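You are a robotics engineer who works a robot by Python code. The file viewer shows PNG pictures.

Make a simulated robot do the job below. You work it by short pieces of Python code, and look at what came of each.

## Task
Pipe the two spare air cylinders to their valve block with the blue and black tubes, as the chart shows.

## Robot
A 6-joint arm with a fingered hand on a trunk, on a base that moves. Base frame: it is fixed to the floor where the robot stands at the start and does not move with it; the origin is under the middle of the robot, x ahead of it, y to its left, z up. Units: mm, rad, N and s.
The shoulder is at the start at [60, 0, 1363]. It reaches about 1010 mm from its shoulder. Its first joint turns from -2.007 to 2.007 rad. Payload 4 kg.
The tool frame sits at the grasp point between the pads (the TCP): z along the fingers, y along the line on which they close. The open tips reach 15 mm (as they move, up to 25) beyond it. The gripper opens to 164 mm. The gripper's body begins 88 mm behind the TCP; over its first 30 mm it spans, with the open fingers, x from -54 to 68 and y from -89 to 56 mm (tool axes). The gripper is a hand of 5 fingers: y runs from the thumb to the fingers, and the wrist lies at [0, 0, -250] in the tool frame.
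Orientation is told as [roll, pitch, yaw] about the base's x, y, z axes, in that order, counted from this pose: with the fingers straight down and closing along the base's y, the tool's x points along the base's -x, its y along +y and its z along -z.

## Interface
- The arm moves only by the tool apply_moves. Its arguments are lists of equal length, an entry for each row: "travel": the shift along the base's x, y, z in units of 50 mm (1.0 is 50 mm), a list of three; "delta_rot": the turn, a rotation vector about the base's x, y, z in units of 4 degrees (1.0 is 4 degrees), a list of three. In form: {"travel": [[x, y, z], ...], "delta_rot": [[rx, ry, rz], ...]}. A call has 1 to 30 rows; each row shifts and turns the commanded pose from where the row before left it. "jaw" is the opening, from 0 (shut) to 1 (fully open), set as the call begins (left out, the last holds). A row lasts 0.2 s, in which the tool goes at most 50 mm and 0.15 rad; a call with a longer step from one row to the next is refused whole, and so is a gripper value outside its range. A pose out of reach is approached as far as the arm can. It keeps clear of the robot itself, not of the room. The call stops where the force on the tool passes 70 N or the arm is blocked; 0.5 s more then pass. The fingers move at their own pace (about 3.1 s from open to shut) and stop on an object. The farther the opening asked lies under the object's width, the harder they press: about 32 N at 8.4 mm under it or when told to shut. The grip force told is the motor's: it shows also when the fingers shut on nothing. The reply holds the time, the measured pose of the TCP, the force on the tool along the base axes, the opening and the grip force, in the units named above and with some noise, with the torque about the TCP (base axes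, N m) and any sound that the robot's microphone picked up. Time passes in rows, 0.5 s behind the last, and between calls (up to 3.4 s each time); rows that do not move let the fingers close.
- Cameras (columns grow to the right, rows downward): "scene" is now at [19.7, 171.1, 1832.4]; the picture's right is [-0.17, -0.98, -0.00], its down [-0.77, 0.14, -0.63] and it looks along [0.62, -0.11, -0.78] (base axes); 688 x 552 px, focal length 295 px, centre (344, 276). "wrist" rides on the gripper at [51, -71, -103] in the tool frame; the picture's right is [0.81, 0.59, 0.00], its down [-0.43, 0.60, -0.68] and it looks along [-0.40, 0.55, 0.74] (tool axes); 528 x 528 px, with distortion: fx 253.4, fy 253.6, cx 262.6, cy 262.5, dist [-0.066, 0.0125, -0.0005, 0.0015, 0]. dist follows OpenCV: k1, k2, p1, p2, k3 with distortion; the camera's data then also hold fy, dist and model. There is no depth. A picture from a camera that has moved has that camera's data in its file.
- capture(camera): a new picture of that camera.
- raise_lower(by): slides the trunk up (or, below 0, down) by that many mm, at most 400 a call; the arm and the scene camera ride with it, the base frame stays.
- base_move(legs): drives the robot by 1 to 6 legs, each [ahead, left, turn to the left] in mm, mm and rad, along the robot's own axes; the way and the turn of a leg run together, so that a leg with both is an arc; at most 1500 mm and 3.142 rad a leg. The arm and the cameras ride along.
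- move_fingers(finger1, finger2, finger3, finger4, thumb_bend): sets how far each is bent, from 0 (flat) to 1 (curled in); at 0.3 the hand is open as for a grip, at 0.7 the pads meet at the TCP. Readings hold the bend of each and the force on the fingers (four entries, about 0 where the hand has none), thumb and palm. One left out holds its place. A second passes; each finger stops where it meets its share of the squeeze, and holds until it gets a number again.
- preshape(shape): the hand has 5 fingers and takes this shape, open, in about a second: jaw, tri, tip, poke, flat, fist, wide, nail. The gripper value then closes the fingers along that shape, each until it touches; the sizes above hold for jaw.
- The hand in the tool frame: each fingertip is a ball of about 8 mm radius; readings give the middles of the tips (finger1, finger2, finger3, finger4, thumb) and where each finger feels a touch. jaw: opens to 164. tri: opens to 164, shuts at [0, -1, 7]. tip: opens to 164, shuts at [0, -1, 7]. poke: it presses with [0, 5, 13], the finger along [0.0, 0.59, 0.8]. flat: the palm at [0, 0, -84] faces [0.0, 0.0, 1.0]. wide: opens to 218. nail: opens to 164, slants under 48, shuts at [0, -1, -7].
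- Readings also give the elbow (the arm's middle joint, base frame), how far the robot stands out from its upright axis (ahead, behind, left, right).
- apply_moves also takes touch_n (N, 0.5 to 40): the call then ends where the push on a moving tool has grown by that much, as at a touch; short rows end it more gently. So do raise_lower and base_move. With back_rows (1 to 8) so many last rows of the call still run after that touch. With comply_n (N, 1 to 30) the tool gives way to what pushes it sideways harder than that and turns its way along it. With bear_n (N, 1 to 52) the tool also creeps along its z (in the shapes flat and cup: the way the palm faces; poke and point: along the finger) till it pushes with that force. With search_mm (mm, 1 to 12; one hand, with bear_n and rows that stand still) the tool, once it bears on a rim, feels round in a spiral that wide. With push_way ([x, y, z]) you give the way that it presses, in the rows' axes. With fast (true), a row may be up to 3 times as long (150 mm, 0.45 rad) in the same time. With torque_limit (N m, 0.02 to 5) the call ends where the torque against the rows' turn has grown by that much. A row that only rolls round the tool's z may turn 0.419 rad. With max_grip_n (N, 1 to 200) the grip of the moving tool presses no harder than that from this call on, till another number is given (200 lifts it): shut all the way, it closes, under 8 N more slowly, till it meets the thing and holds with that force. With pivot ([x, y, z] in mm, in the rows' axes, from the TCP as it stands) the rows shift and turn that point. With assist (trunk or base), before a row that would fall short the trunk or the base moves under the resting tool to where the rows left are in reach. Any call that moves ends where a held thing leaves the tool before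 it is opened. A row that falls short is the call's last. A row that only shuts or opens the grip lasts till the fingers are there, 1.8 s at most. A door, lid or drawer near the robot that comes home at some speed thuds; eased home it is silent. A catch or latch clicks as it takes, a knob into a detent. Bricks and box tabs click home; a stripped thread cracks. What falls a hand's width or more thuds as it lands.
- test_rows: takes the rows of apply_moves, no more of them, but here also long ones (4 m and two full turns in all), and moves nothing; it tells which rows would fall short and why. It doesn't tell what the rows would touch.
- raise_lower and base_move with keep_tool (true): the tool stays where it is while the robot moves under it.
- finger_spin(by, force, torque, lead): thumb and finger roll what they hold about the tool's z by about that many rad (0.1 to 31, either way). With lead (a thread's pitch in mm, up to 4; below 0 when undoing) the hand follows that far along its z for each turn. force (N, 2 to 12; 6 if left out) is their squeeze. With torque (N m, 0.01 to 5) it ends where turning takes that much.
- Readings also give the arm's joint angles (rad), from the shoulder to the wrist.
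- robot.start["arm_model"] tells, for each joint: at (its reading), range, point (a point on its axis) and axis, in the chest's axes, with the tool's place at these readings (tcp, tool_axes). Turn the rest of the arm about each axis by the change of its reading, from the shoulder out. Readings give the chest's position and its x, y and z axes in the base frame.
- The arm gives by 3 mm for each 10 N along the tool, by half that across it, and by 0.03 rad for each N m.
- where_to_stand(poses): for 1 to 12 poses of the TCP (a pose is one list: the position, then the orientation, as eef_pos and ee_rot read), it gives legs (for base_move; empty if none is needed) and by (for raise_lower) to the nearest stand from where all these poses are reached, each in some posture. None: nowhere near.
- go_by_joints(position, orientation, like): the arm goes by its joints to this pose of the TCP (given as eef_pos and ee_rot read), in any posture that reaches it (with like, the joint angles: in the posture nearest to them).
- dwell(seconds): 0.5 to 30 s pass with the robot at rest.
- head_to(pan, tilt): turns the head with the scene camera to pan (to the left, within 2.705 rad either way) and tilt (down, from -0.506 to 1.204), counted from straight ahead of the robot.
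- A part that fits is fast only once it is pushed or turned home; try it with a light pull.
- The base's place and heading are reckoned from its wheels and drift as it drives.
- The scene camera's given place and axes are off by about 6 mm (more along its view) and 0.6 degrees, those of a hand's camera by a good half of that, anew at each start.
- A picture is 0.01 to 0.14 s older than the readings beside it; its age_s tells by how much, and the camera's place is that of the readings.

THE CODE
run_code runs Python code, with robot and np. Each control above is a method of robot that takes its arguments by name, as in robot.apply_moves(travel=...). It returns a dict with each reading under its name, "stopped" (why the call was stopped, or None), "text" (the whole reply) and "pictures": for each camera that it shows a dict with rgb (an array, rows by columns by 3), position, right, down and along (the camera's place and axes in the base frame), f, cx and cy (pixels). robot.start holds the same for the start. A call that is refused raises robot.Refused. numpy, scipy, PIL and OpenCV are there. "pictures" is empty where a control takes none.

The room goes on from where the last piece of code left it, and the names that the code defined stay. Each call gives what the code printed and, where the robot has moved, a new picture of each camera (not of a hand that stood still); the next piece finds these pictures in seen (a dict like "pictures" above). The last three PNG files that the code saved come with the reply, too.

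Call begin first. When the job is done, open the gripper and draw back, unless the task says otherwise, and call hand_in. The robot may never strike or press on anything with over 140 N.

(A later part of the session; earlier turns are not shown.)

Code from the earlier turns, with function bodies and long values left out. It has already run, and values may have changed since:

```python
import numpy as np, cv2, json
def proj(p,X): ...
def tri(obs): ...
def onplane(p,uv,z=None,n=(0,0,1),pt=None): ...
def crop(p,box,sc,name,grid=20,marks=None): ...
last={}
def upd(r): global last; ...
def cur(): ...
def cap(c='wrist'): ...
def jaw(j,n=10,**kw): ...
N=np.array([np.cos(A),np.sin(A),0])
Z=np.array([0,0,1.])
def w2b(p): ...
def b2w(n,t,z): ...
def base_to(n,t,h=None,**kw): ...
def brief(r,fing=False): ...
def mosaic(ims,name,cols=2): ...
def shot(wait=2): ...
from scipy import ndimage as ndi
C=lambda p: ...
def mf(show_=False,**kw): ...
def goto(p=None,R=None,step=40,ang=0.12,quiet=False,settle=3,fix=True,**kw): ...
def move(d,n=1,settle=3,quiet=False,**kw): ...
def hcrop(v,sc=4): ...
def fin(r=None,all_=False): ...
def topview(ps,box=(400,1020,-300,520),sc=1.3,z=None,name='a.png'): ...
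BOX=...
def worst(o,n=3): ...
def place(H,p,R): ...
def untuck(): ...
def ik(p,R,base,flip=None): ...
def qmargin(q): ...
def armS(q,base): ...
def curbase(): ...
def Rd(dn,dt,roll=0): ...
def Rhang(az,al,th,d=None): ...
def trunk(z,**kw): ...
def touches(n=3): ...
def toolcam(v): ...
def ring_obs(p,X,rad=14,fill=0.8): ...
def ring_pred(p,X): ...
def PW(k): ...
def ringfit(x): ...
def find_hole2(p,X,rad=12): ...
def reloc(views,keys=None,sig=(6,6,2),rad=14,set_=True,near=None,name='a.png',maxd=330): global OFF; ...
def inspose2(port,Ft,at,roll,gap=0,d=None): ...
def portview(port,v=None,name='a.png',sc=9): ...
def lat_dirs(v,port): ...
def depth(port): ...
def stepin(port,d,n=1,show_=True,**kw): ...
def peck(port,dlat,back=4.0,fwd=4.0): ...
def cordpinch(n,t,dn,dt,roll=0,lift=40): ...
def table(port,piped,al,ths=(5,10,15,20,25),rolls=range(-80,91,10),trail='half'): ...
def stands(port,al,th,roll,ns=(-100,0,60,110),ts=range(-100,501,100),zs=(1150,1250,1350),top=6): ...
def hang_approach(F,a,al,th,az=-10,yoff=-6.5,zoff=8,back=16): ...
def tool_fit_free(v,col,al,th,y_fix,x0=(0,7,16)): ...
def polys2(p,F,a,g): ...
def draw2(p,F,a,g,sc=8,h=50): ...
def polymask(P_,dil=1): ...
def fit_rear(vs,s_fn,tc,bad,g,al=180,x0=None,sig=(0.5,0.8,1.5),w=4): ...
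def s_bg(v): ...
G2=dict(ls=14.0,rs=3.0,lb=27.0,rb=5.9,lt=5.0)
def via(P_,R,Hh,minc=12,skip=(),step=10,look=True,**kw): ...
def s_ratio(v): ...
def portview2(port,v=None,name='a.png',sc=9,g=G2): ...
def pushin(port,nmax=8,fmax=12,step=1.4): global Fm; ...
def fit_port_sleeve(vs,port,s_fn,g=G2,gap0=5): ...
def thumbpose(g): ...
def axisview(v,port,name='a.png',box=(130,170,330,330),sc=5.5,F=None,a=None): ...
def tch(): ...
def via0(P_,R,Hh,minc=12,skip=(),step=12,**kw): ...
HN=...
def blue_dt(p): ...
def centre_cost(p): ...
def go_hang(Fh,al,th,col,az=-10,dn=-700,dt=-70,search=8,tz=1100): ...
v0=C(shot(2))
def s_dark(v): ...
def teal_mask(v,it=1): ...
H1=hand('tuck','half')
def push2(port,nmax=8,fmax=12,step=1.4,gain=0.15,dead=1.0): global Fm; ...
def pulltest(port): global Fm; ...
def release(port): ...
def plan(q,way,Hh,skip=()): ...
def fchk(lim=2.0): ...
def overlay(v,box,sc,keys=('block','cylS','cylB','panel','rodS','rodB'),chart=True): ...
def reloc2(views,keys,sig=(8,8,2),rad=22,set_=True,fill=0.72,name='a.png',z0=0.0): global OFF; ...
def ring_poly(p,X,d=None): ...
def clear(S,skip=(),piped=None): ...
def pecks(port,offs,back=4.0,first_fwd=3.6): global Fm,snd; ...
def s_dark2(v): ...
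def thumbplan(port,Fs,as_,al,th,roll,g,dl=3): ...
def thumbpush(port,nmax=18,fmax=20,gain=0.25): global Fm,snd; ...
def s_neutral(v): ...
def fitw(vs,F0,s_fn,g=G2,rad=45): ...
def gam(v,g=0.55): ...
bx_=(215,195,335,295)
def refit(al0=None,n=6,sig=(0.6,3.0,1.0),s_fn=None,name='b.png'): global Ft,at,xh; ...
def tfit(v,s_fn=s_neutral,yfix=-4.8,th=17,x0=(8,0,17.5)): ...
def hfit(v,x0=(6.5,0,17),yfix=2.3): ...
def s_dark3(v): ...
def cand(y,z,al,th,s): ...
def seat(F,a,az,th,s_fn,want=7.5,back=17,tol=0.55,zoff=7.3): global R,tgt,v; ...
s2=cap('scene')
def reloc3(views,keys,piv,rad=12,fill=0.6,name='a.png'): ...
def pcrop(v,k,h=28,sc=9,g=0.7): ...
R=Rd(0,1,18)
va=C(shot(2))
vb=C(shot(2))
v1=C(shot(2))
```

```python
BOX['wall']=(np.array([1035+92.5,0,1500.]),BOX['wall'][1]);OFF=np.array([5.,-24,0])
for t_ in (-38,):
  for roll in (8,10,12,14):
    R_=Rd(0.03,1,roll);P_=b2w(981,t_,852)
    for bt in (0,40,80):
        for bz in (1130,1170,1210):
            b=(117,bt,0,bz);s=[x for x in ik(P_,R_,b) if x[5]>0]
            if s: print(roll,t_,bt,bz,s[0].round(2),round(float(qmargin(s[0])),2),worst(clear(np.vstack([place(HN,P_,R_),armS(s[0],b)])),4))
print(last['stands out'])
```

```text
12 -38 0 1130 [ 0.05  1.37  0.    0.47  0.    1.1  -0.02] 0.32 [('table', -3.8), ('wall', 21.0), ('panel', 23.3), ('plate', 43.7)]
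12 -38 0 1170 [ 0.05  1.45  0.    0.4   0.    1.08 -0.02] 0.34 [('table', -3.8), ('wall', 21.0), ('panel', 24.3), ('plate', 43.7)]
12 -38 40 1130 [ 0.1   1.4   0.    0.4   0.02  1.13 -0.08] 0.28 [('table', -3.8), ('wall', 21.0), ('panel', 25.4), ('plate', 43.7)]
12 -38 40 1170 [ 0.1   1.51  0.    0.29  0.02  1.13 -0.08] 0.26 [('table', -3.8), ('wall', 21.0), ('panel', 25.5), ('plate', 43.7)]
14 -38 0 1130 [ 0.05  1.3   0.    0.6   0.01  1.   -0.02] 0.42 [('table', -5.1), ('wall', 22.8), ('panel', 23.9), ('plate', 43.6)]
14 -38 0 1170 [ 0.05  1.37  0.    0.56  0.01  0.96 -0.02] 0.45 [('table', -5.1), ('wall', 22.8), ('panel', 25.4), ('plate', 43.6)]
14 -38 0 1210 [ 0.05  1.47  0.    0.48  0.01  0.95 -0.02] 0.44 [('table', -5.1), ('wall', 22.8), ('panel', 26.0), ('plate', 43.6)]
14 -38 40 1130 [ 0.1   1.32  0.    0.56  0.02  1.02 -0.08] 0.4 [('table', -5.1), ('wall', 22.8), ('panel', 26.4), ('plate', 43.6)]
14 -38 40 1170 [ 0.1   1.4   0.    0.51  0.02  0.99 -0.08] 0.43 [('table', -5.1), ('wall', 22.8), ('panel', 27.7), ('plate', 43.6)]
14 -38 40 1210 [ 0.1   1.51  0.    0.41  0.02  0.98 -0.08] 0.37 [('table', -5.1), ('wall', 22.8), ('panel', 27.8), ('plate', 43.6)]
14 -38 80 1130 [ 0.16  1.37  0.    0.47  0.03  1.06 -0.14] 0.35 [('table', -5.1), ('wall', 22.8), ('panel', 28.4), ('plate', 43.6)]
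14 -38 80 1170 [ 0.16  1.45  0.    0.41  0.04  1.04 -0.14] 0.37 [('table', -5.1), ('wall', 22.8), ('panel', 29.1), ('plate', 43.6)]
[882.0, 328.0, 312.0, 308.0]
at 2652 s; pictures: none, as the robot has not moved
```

```python
R=Rd(0.03,1,12)
goto(b2w(870,60,1080),R,quiet=True)
base_to(114,25,keep_tool=True);trunk(1160,keep_tool=True);print(curbase())
via0(b2w(940,10,960),R,HN,minc=15,step=15)
via0(b2w(972,-30,900),R,HN,minc=12,step=10)
v=C(shot(2));topview([v],box=(900,1040,-130,70),sc=5);brief(last)
```

```text
base (array([111.82,  31.09]), 0.096) None tcp [ 872.11   63.37 1079.9 ]
(np.float64(114.89903325947287), np.float64(30.74007410593779), -0.017, np.float64(1159.9))
  q [ 0.01  1.03  0.    0.9  -0.    1.    0.  ] margin 0.37 jump 0.03 [('panel', 25.4), ('sol1', 44.2), ('block', 55.8)]
  q [ 0.06  1.28  0.    0.58  0.01  1.07 -0.05] margin 0.34 jump 0.03 [('wall', 30.0), ('table', 44.2), ('panel', 52.0)]
pos(b) [971.9 -28.4 900.9] F(b) [-0.1 -0.3  0. ] T [0.02 0.02 0.01] stop None q [ 0.06  1.27  0.    0.59  0.01  1.06 -0.05]
at 2666 s; pictures: scene, wrist, a.png
```

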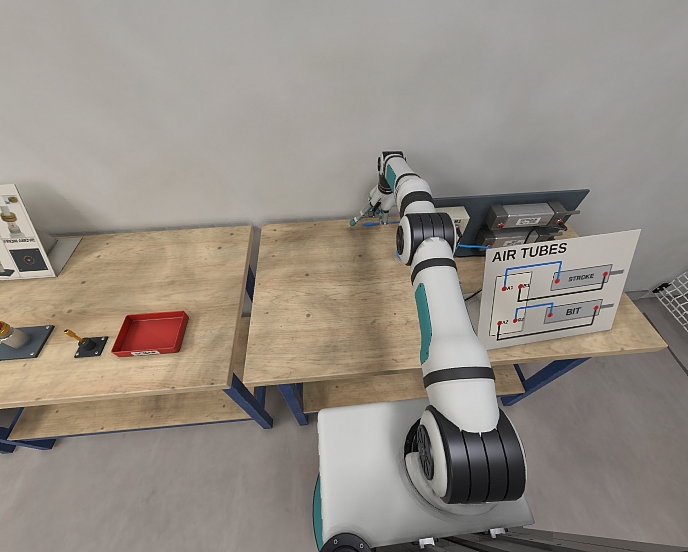

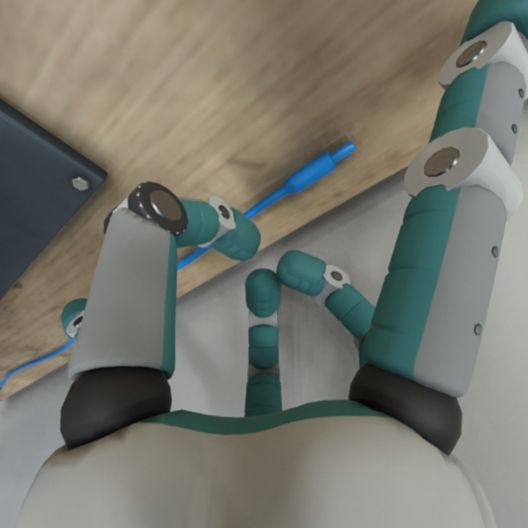

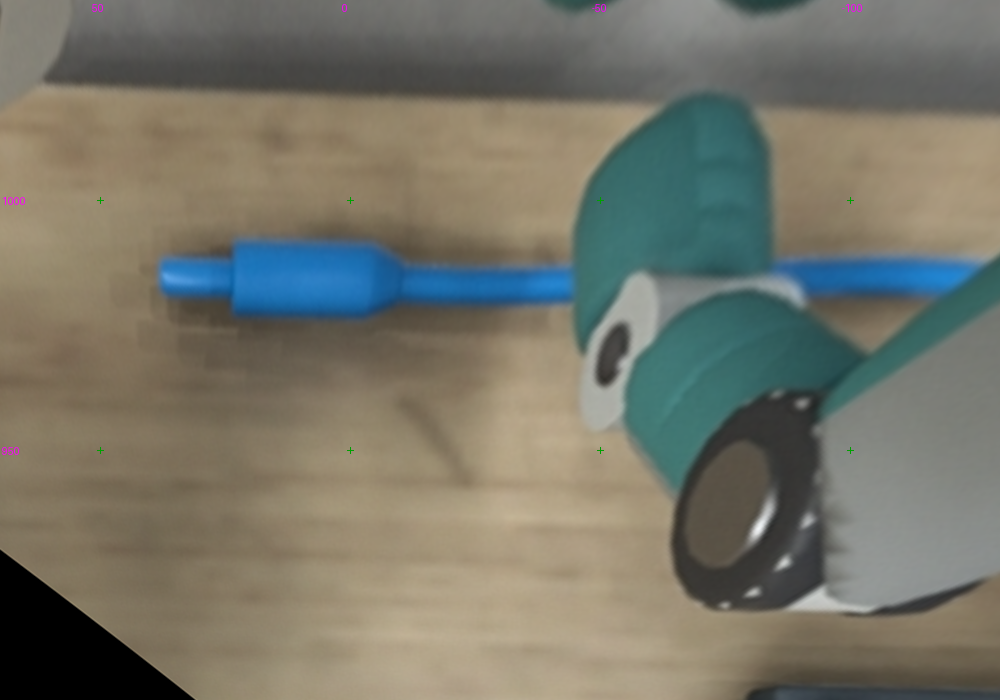

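```python
R=Rd(0.0,1,12.5)
print([(x.round(2),round(float(qmargin(x)),2)) for x in ik(b2w(984,-42,848),R,curbase()) if x[5]>0])
goto(b2w(982,-42,880),R,quiet=True,step=10)
goto(b2w(983.5,-42,864),R,quiet=True,step=6)
v=C(shot(1))
r=move(-Z*16,8,settle=0,touch_n=2.5,quiet=True);print('touch at',w2b(r['eef_pos']),r['stopped'])
r=move(-Z*2,1,quiet=True);fin()
jaw(0,10,max_grip_n=5);fin()
move(Z*32-N*6,4,quiet=True)
v2=C(shot(1));mosaic([hcrop(v),hcrop(v2)],'a.png',2);brief(last)
```

```text
[]
touch at [983.96 -43.63 856.4 ] stopped in row 7: the force on the tool changed by as much as was asked; the commanded pose now lies on the row's line, as far along as the tool got
t 2674.2 bend [0.0, 0.72, 0.72, 0.0, 0.6] ff [0.2, 0.1, 0.0, 2.7, 0.9, 0.0] tips [[10.2, 13.6, -7.7], [-8.9, 13.1, -7.6], [-0.3, -15.5, -6.9]] ['touch: [-, -, -, [-111.5, -37.2, -3.5], [1.1, -17.5, -0.2]]'] F [-0.4 -0.3  5.2] 
t 2677.1 bend [0.11, 0.73, 0.74, 0.1, 0.65] ff [4.9, 0.0, 0.0, 5.7, 0.0, 0.0] tips [[6.1, 6.8, -3.9], [-6.0, 6.7, -5.6], [-0.2, -8.7, -5.2]] ['touch: [[105.9, -34.9, 0.6], -, -, [-106.7, -35.1, 0.3], -]'] F [-0.7  0.8  6.5] 
pos(b) [976.1 -43.1 885. ] F(b) [ 0.  -0.1 -0.3] T [-0.01  0.    0.03] stop None q [ 0.09  1.33  0.    0.53  0.03  1.06 -0.11]
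at 2679 s; pictures: scene, wrist, a.png
```

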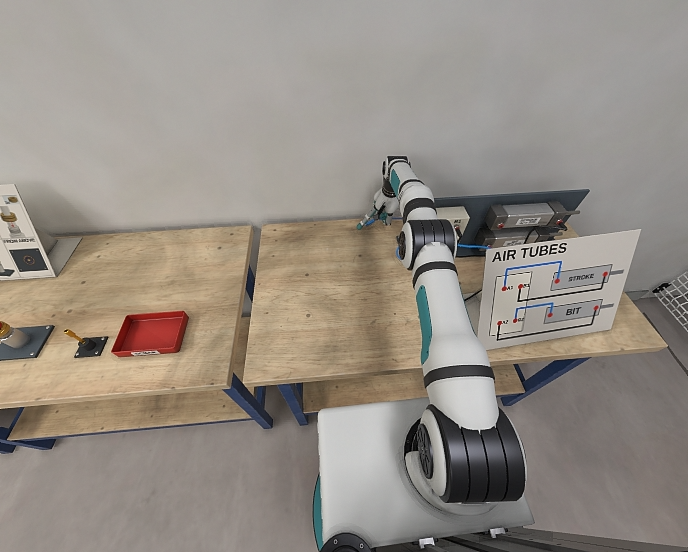

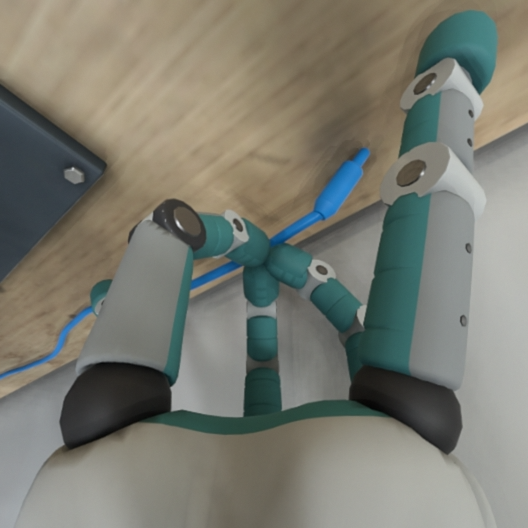

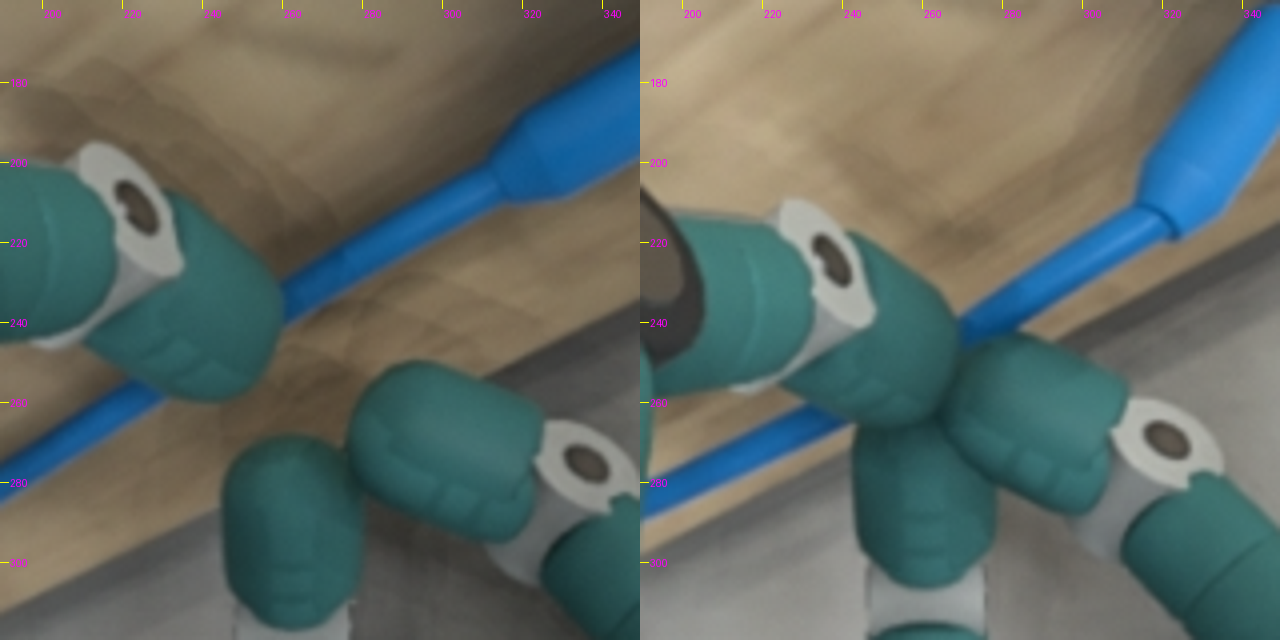

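```python
def held_cord():
    v=C(shot(1));im=v['rgb'][225:250,268:300].astype(float);return ((im[...,2]-im[...,0])>60).sum(),v
via0(b2w(955,40,900),Rd(-0.15,1,12),HN,minc=12,step=10)
via0(b2w(890,150,900),Rd(-0.5,1,10),HN,minc=12,step=10);print(held_cord()[0])
base_to(60,130);trunk(1230,keep_tool=True);print(held_cord()[0])
via0(b2w(750,310,905),Rd(-1,0.8,0),HN,minc=12,step=10,ang=0.08);print(held_cord()[0])
base_to(-60,150)
via0(b2w(470,335,915),Rd(-1,0.1,0),HN,minc=12,step=10,ang=0.08)
n_,v=held_cord();print(n_)
```

```text
q [-0.02  1.17  0.    0.8   0.04  0.97 -0.16] margin 0.35 jump 0.03 [('wall', 27.1), ('table', 28.6), ('panel', 42.8)]
  q [-0.17  0.99  0.    1.12  0.07  0.87 -0.36] margin 0.44 jump 0.03 [('table', 42.7), ('wall', 43.1), ('plate', 56.0)]
314
base (array([ 62.45, 124.65]), 0.102) None tcp [838.1  249.69 899.5 ]
322
  q [-0.29  1.    0.    1.28  0.    0.87 -0.61] margin 0.55 jump 0.02 [('table', 44.5), ('bench2', 113.2), ('wall', 153.8)]
347
base (array([-56.72, 152.87]), 0.108) None tcp [629.43 335.36 905.6 ]
  q [-0.37  0.67  0.    1.9   0.    0.58 -1.1 ] margin 0.54 jump 0.05 [('table', 55.0), ('bench2', 88.8), ('plate', 322.9)]
328
at 2702 s; pictures: scene, wrist
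```

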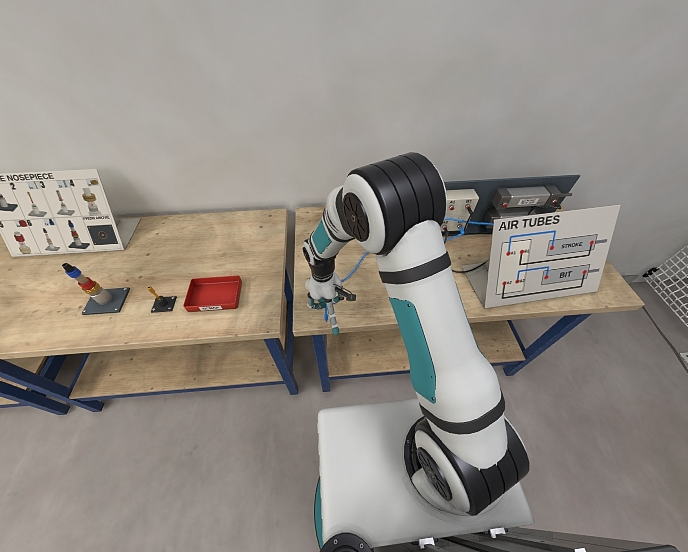

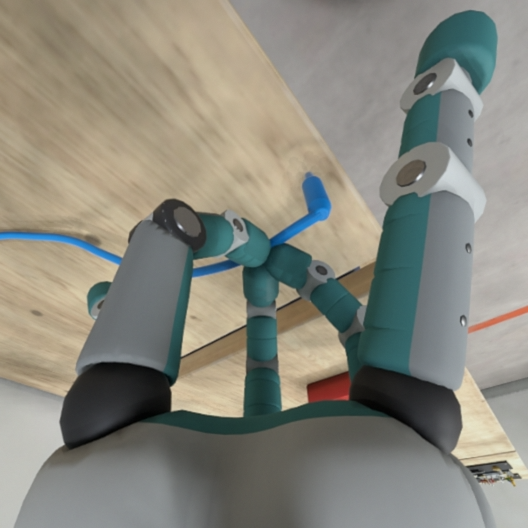

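```python
p,R=cur();goto(p+Z*25,R,quiet=True)
base_to(-250,180);print(held_cord()[0])
base_to(-250,330,keep_tool=True)
s=cap('scene');crop(s,(280,130,560,340),4,'a.png',20)
```

```text
base (array([-253.74,  178.95]), 0.1) None tcp [270.18 361.44 939.4 ]
326
base (array([-247.49,  329.81]), 0.101) None tcp [275.7  359.51 938.5 ]
at 2711 s; pictures: scene, wrist, a.png
```

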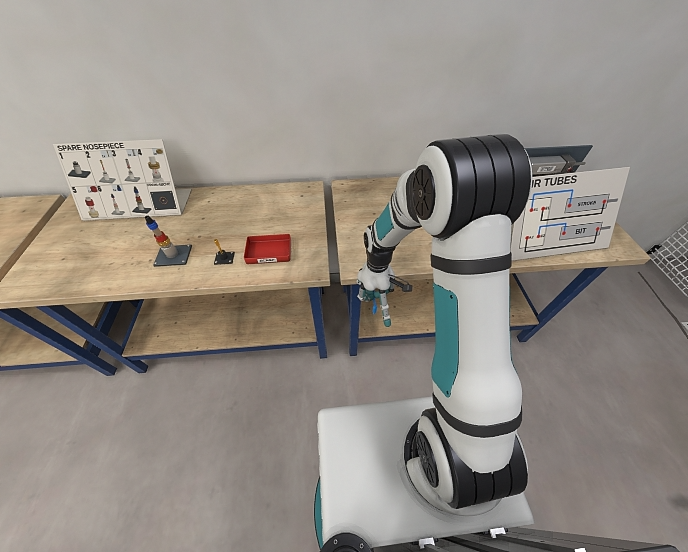

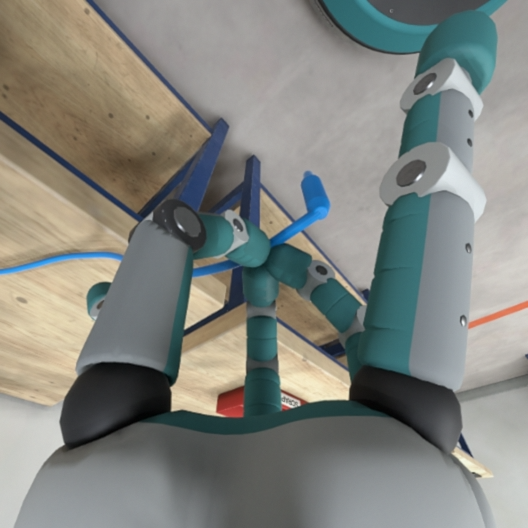

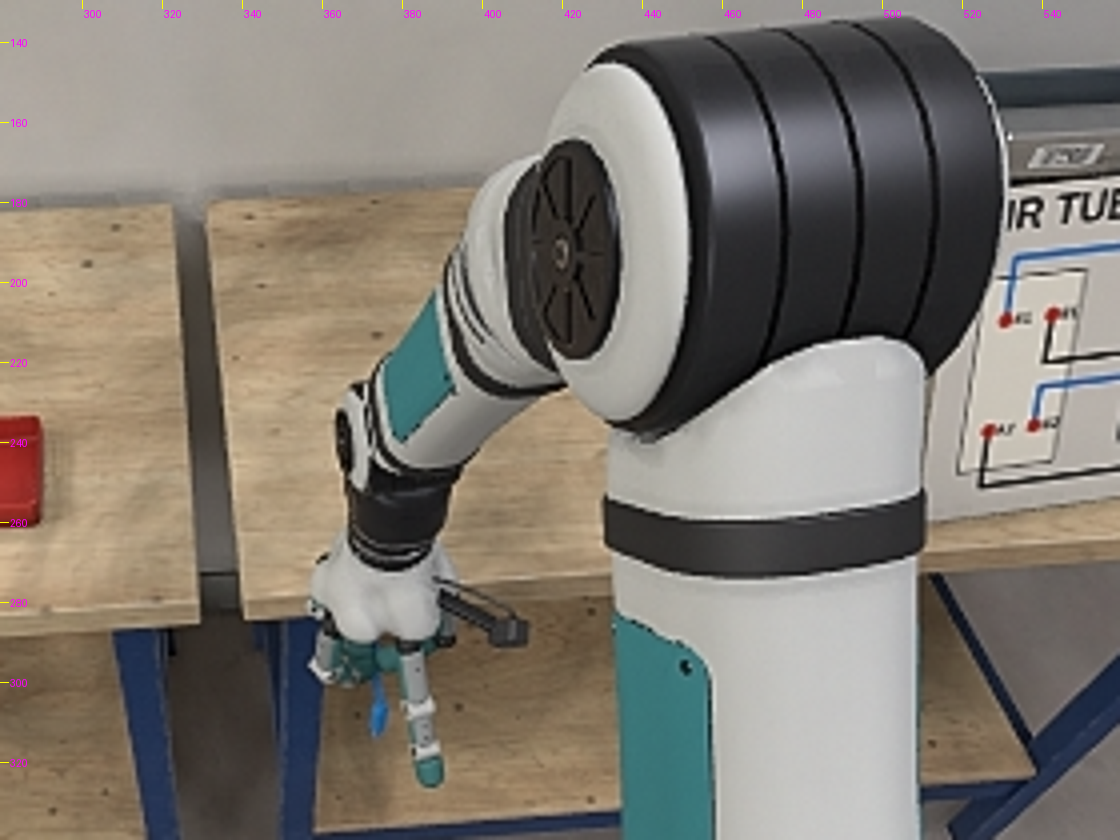

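```python
R2=Rd(-1,0.1,0)
base_to(-130,300)
goto(b2w(400,310,915),R2,step=12,quiet=True)
goto(b2w(400,310,861),R2,step=8)
v=C(shot(1))
jaw(40/164,8)
goto(b2w(400,310,940),R2,step=15,quiet=True)
goto(b2w(410,345,950),R2,quiet=True);va=C(shot(3))
goto(b2w(365,355,935),R2,quiet=True);vb=C(shot(3))
mosaic([crop(va,(150,60,450,360),2.5,None,20),crop(vb,(150,60,450,360),2.5,None,20)],'a.png',2)
```

```text
base (array([-132.06,  302.22]), 0.104) None tcp [393.43 331.85 938.3 ]
pos(b) [399.8 309.6 860.7] F(b) [ 0.1  0.4 -0.4] T [ 0.03  0.03 -0.01] stop None q [-0.03  0.74  0.    1.98 -0.    0.42 -1.45]
at 2727 s; pictures: scene, wrist, a.png
```

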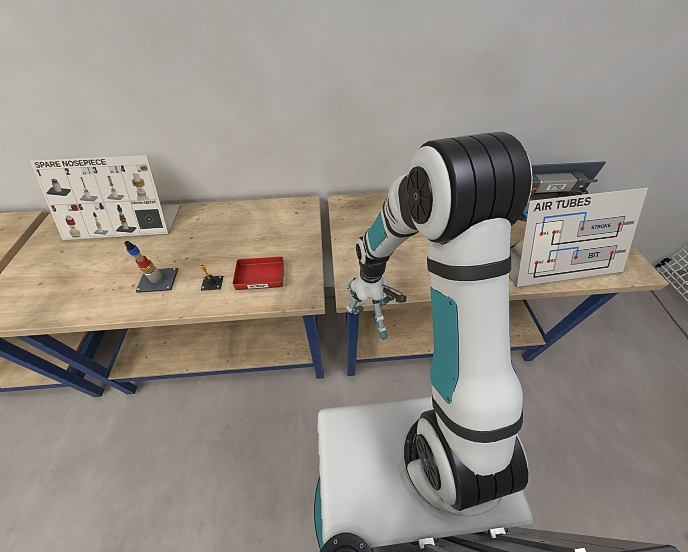

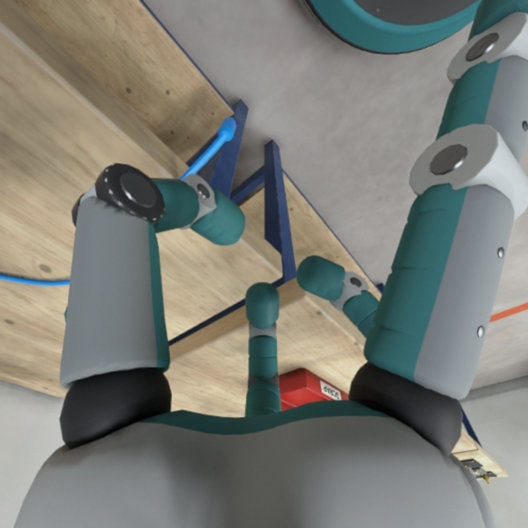

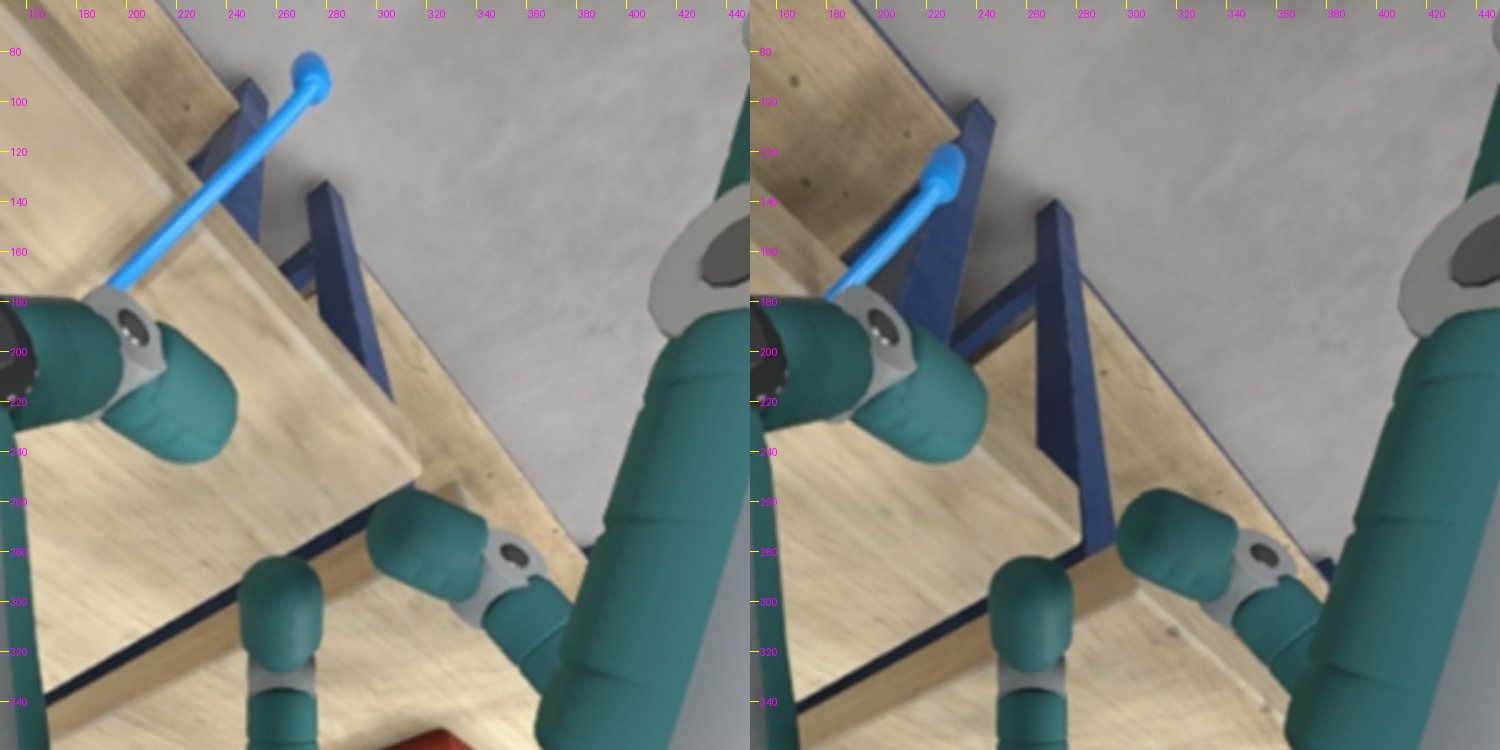

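```python
o=tri([(va,(275,93)),(vb,(226,132))]);X=o[0];print(w2b(X),o[1])
c1=w2b(onplane(va,(223,146),z=853));azc=np.degrees(np.arctan2(*(c1-w2b(X))[[1,0]]));print(c1,azc)
print(w2b(onplane(va,(249,172),z=850)))
Fh=X-Z*37
AZ=float(np.clip(azc,-25,25))
F,a,vs=go_hang(Fh,0,17,'U',az=AZ,search=8)
mosaic([draw2(gam(v,0.7),F,a,G2,5,50) for v in vs],'a.png',3)
for v in vs:
    uv=proj(v,F+Z*12).astype(int);uv2=proj(v,F-Z*25).astype(int);print(v['rgb'][uv[1],uv[0]],v['rgb'][uv2[1],uv2[0]])
```

```text
[363.62 308.55 831.97] [0.3, 0.3]
[415.13 305.94 853.  ] -2.8998643332509686
[415.55 335.37 850.  ]
base (array([-343.36,  237.93]), 0.103) None tcp [ 153.66  288.92 1040.5 ]
t 2748.0 bend [1.0, 0.6, 0.6, 0.45, 0.6] ff [0.0, 0.0, 0.1, 0.1, 0.0, 0.0] tips [[-20.0, 6.5, -46.3], [17.0, 23.0, 5.6], [-16.5, 23.1, 6.6], [-56.8, -18.6, 7.0], [-0.3, -28.5, 5.7]] [] F [-0.   0.   0.4] 
t 2750.2 bend [1.0, 0.67, 0.67, 0.45, 0.6] ff [0.0, 0.0, 0.0, 0.1, 0.1, 0.0] tips [[-20.0, 6.5, -46.3], [7.8, 11.3, 6.7], [-7.3, 11.1, 7.6], [-56.8, -18.6, 7.0], [-0.3, -28.5, 5.7]] [] F [ 0.  -0.1  0. ] 
[-0.28  0.81  0.    2.31  0.32 -1.25 -1.58] 0.16446018040709265 from [152.97 289.09 910.4 ]
pos(b) [272.9 312.1 840.2] F(b) [-0.1 -0.3 -0.3] T [ 0.01 -0.   -0.03] stop None q [-0.28  0.8   0.    2.32  0.32 -1.25 -1.58]
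hang F [362.85 308.08 804.45] [ 0. -0. -1.]
[ 28  96 156] [30 43 71]
[ 29  97 156] [23 38 64]
[ 24  89 146] [94 89 81]
at 2763 s; pictures: scene, wrist, a.png
```

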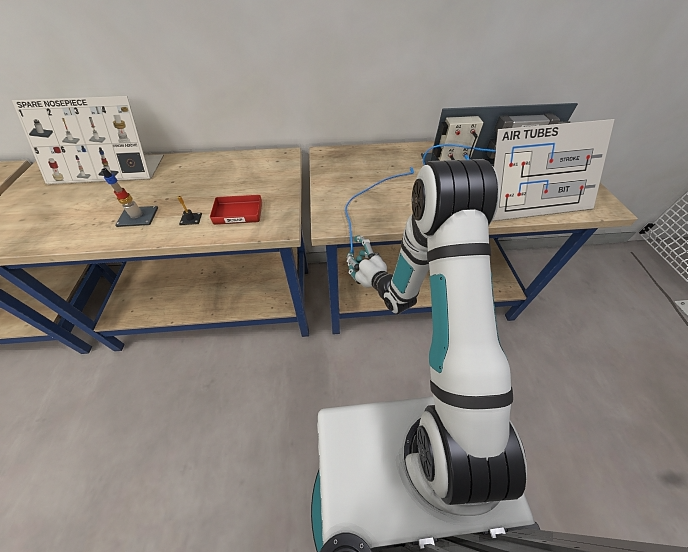

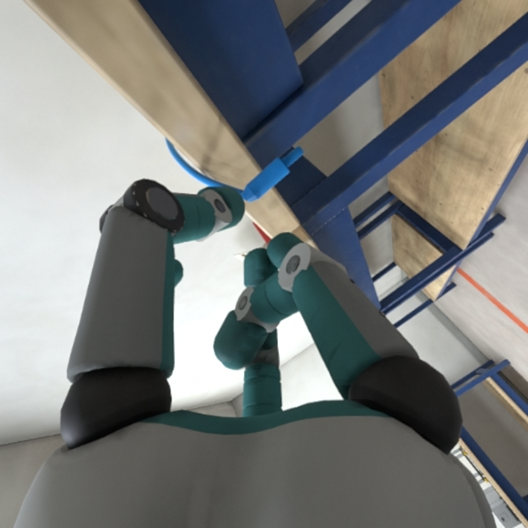

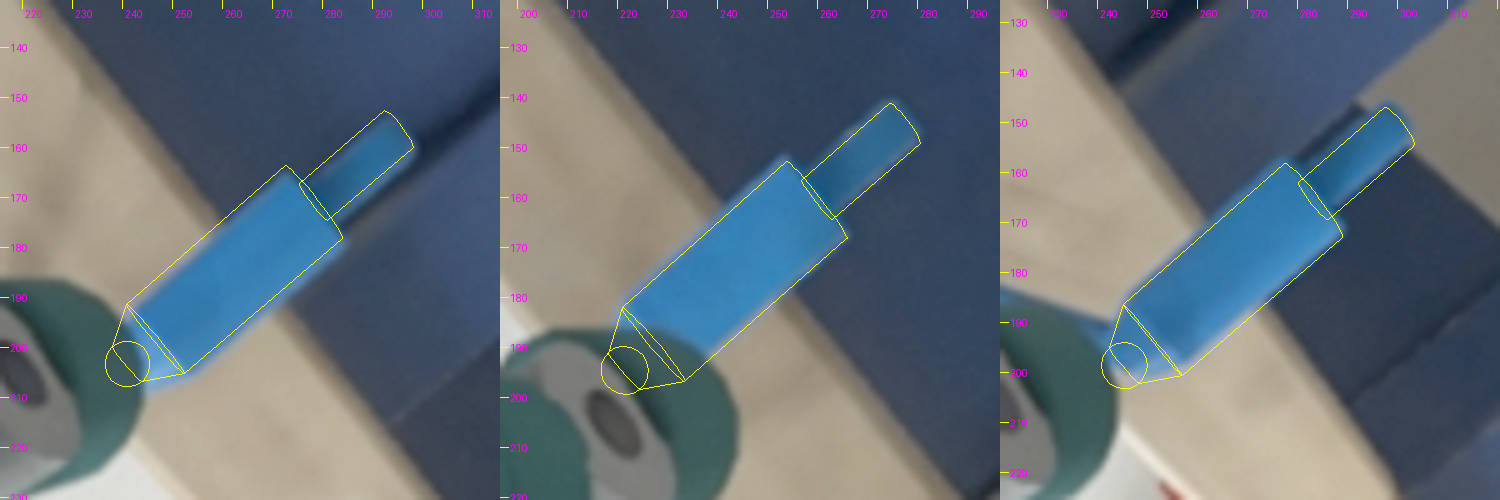

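```python
def s_blue(v):
    im=ndi.gaussian_filter(v['rgb'].astype(float),(0.4,0.4,0));r,g,b=im[...,0],im[...,1],im[...,2]
    return np.clip((g-r-14)/30,0,1)*np.clip((b/(g+1)-1.15)/0.2,0,1)
F2,a2=fitw(vs,F,s_blue);print(w2b(F2),w2b(a2))
F,a=(F+F2)/2,a2
x=seat(F,a,AZ,13,s_blue,want=7.5,tol=0.6)
mosaic([crop(gam(v),bx_,6,None,10),crop(gam(v0),bx_,6,None,10)],'a.png',2);fin()
```

```text
[362.87 308.06 803.94] [-0.01  0.   -1.  ]
t 2764.6 bend [1.0, 0.68, 0.68, 0.45, 0.6] ff [0.0, 0.0, 0.1, 0.1, 0.0, 0.0] tips [[7.0, 7.9, 7.3], [-7.0, 8.1, 7.8], [-0.3, -28.5, 5.7]] [] F [-0.   0.1  0. ] 
[[6.1, -0.7, 16.1], [6.2, -1.0, 16.3], [7.0, -1.9, 16.0]]
[[7.7, -0.3, 16.9], [7.4, -0.5, 16.9], [8.2, -1.6, 16.6]]
[[7.9, 0.3, 18.1], [7.9, 0.4, 18.1], [7.0, -0.6, 18.2], [7.8, -0.7, 18.0]]
t 2786.7 bend [1.0, 0.68, 0.68, 0.45, 0.6] ff [0.0, 0.1, 0.1, 0.0, 0.0, 0.0] tips [[7.0, 7.9, 7.3], [-7.0, 8.1, 7.8], [-0.3, -28.5, 5.7]] [] F [0.4 0.1 0.2]
at 2787 s; pictures: scene, wrist, a.png
```

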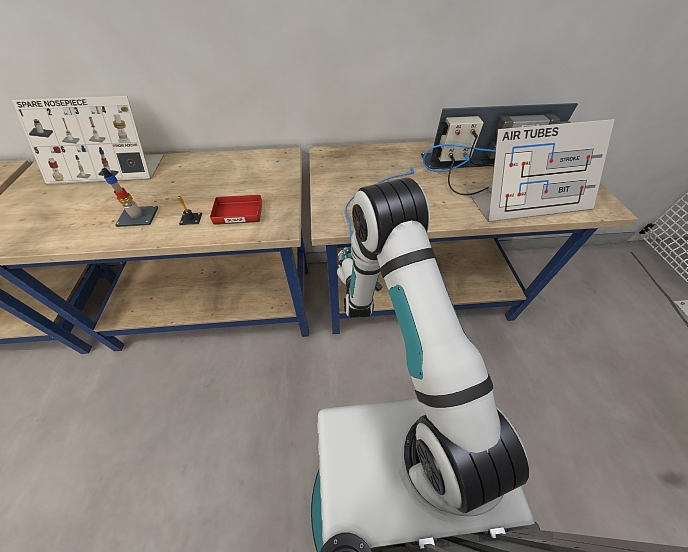

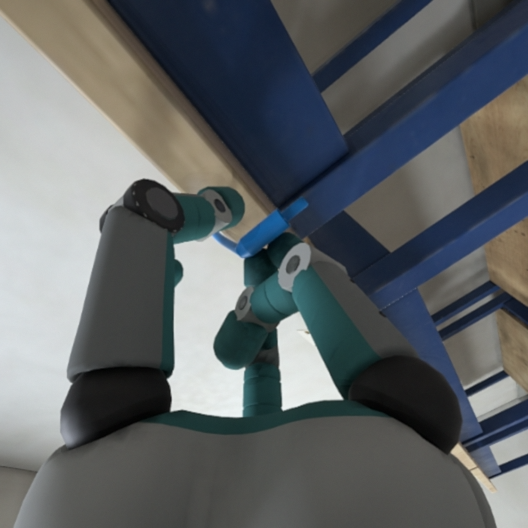

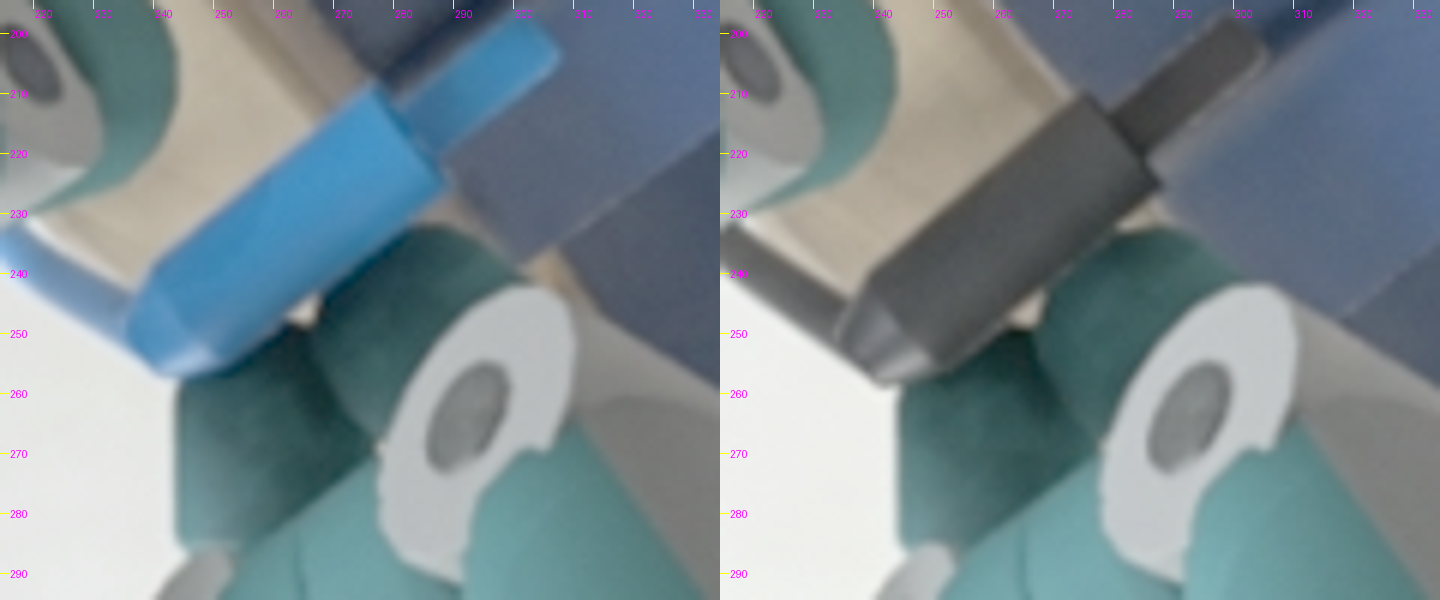

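```python
move(R[:,1]*0.7,1,quiet=True)
for i in range(3): mf(thumb_bend=0.70);fin()
ims=[]
for i in range(2):
    v=C(shot(1));ims.append(crop(gam(v),bx_,6,None,10))
    print(touches(8).round(1).tolist(),[last['finger forces'][i] for i in (1,2,4)])
mosaic(ims,'a.png',2)
```

```text
t 2788.9 bend [1.0, 0.66, 0.66, 0.45, 0.7] ff [0.0, 5.3, 6.2, 0.0, 9.4, 0.1] tips [[7.4, 11.6, 8.2], [-6.7, 13.5, 7.9], [-0.1, -10.2, 9.0]] ['touch: [-, [5.0, 8.2, 9.7], [-4.9, 8.0, 8.1], -, [-0.5, -5.2, 8.2]]'] F [-0.1  0.1  0.1] 
t 2789.8 bend [1.0, 0.65, 0.65, 0.45, 0.7] ff [0.0, 8.3, 9.3, 0.1, 16.3, 0.0] tips [[7.2, 13.7, 8.5], [-7.5, 13.4, 8.8], [-0.2, -7.7, 6.6]] ['touch: [-, [6.7, 9.2, 8.0], [-4.3, 9.8, 7.5], -, [-0.5, -2.4, 6.9]]'] F [-0. -0. -0.] 
t 2790.7 bend [1.0, 0.65, 0.65, 0.45, 0.7] ff [0.0, 8.3, 9.3, 0.1, 16.3, 0.1] tips [[7.2, 13.7, 8.5], [-7.5, 13.4, 8.8], [-0.2, -7.7, 6.6]] ['touch: [-, [6.7, 9.4, 9.3], [-4.7, 9.2, 7.5], -, [0.1, -2.8, 7.5]]'] F [ 0.2 -0.2  0.1] 
[[6.2, 9.0, 8.7], [-5.1, 9.0, 8.0], [-0.2, -2.9, 7.1]] [8.4, 9.3, 16.3]
[[6.2, 8.9, 9.0], [-4.8, 8.6, 8.0], [-0.1, -3.0, 7.2]] [8.3, 9.3, 16.3]
at 2799 s; pictures: scene, wrist, a.png
```

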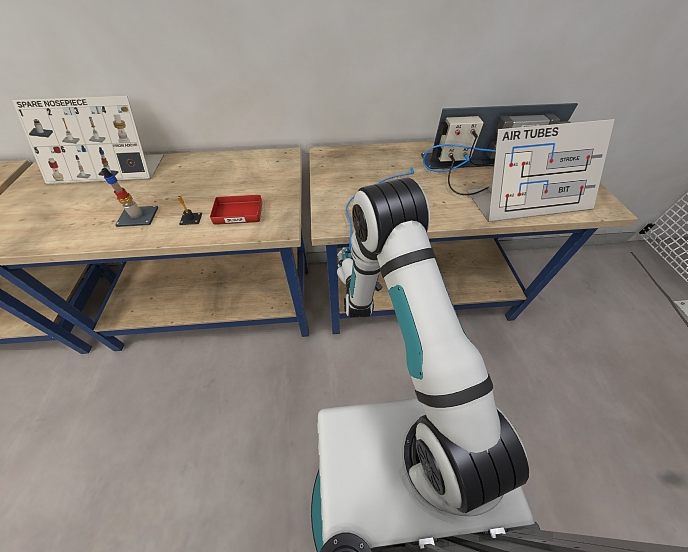

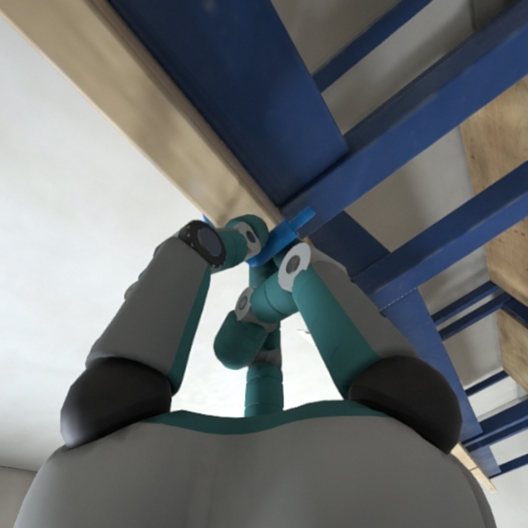

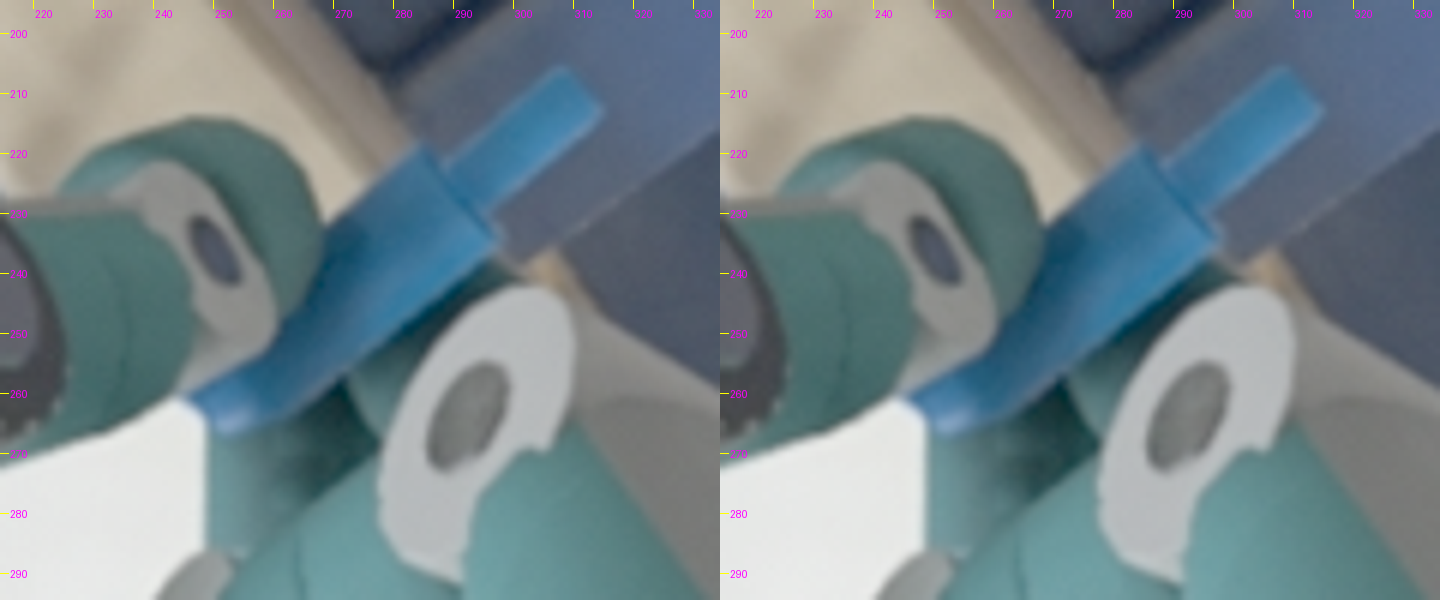

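```python
move(Z*170,17,quiet=True);fchk()
Rh=Rhang(-10,0,13);OFF=np.array([3.,-24,0])
via(b2w(450,270,1010),Rh,H1,step=15,look=False);print(tch())
trunk(1250,keep_tool=True);fchk()
via(b2w(540,200,1040),Rh,H1,step=15,look=False)
base_to(-150,220,keep_tool=True);fchk();trunk(1300,keep_tool=True);fchk();print(tch())
via(b2w(580,150,1050),Rhang(0,0,13),H1,step=15,look=False)
xh=np.array([3,7.8,-1,14,18]);refit(None,8,sig=(0.4,1.0,1.0),s_fn=s_blue,name='a.png');fin()
```

```text
q [-0.16  0.6   0.    1.92  0.47 -0.76 -1.85] margin 0.34 jump 0.02 [('table', 133.1), ('bench2', 166.5), ('chart2', 430.0)]
[None, [6.1, 8.7, 9.2], [-5.1, 9.2, 7.7], None, [-0.1, -2.9, 7.7]]
  q [-0.02  1.01  0.    1.53  0.26 -0.75 -1.72] margin 0.43 jump 0.02 [('table', 133.2), ('bench2', 178.7), ('chart2', 342.7)]
base (array([-151.52,  217.67]), 0.093) None tcp [ 542.19  191.89 1041.5 ]
[None, [6.2, 9.2, 9.4], [-4.7, 7.7, 7.8], None, [-0.4, -3.3, 6.9]]
  q [ 0.14  0.89  0.    2.02 -0.17 -1.12 -1.53] margin 0.21 jump 0.03 [('table', 144.8), ('bench2', 256.5), ('chart2', 263.3)]
prior [ 3.1  7.7 -0.4] fit y,z,al,th,s [ 4.8  3.5 -0.8 26.4 19.5] -688.9
t 2823.5 bend [1.0, 0.65, 0.65, 0.45, 0.7] ff [0.0, 8.2, 8.3, 0.1, 16.3, 0.0] tips [[7.2, 13.7, 8.5], [-7.5, 13.4, 8.8], [-0.2, -7.7, 6.6]] ['touch: [-, [6.6, 8.7, 8.7], [-5.5, 8.0, 7.3], -, [0.1, -3.2, 6.6]]'] F [-0.2  0.5 -0.4]
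at 2824 s; pictures: scene, wrist, a.png
```

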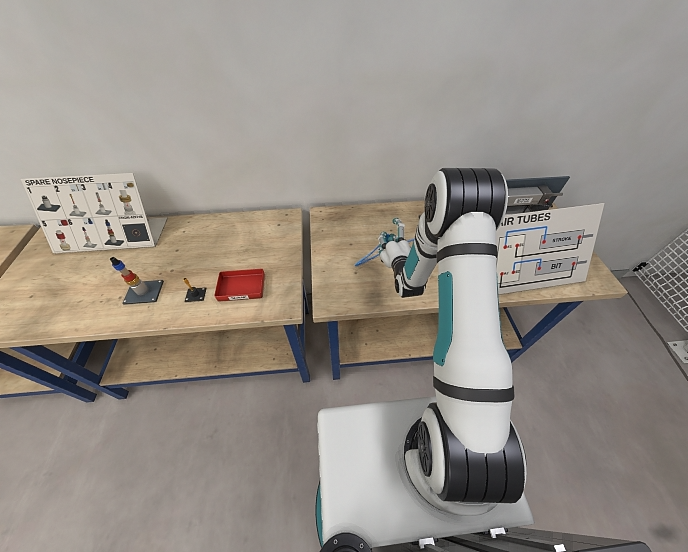

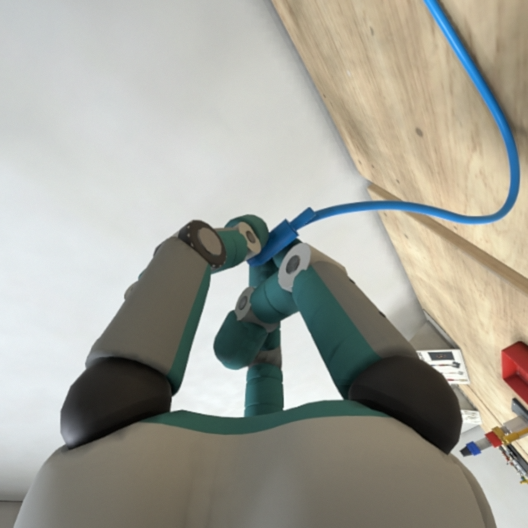

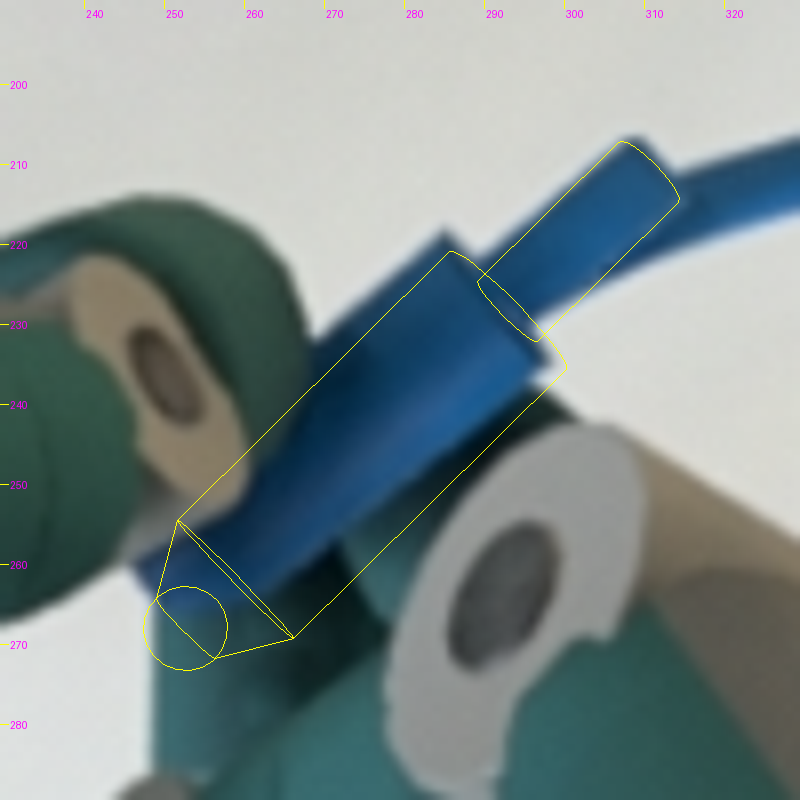

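```python
vm=gam(C(shot(1)),0.7)
cs=((3.1,7.7,-1,13,18.5),(3.1,7.0,0,13,18.8),(3.1,7.0,-1,10,18.6),(3.1,6.5,0,16,19))
mosaic([draw2(toolcam(vm),*cand(*c),G2,6,45) for c in cs],'a.png',2)
```

```text
at 2824 s; pictures: scene, wrist, a.png
```

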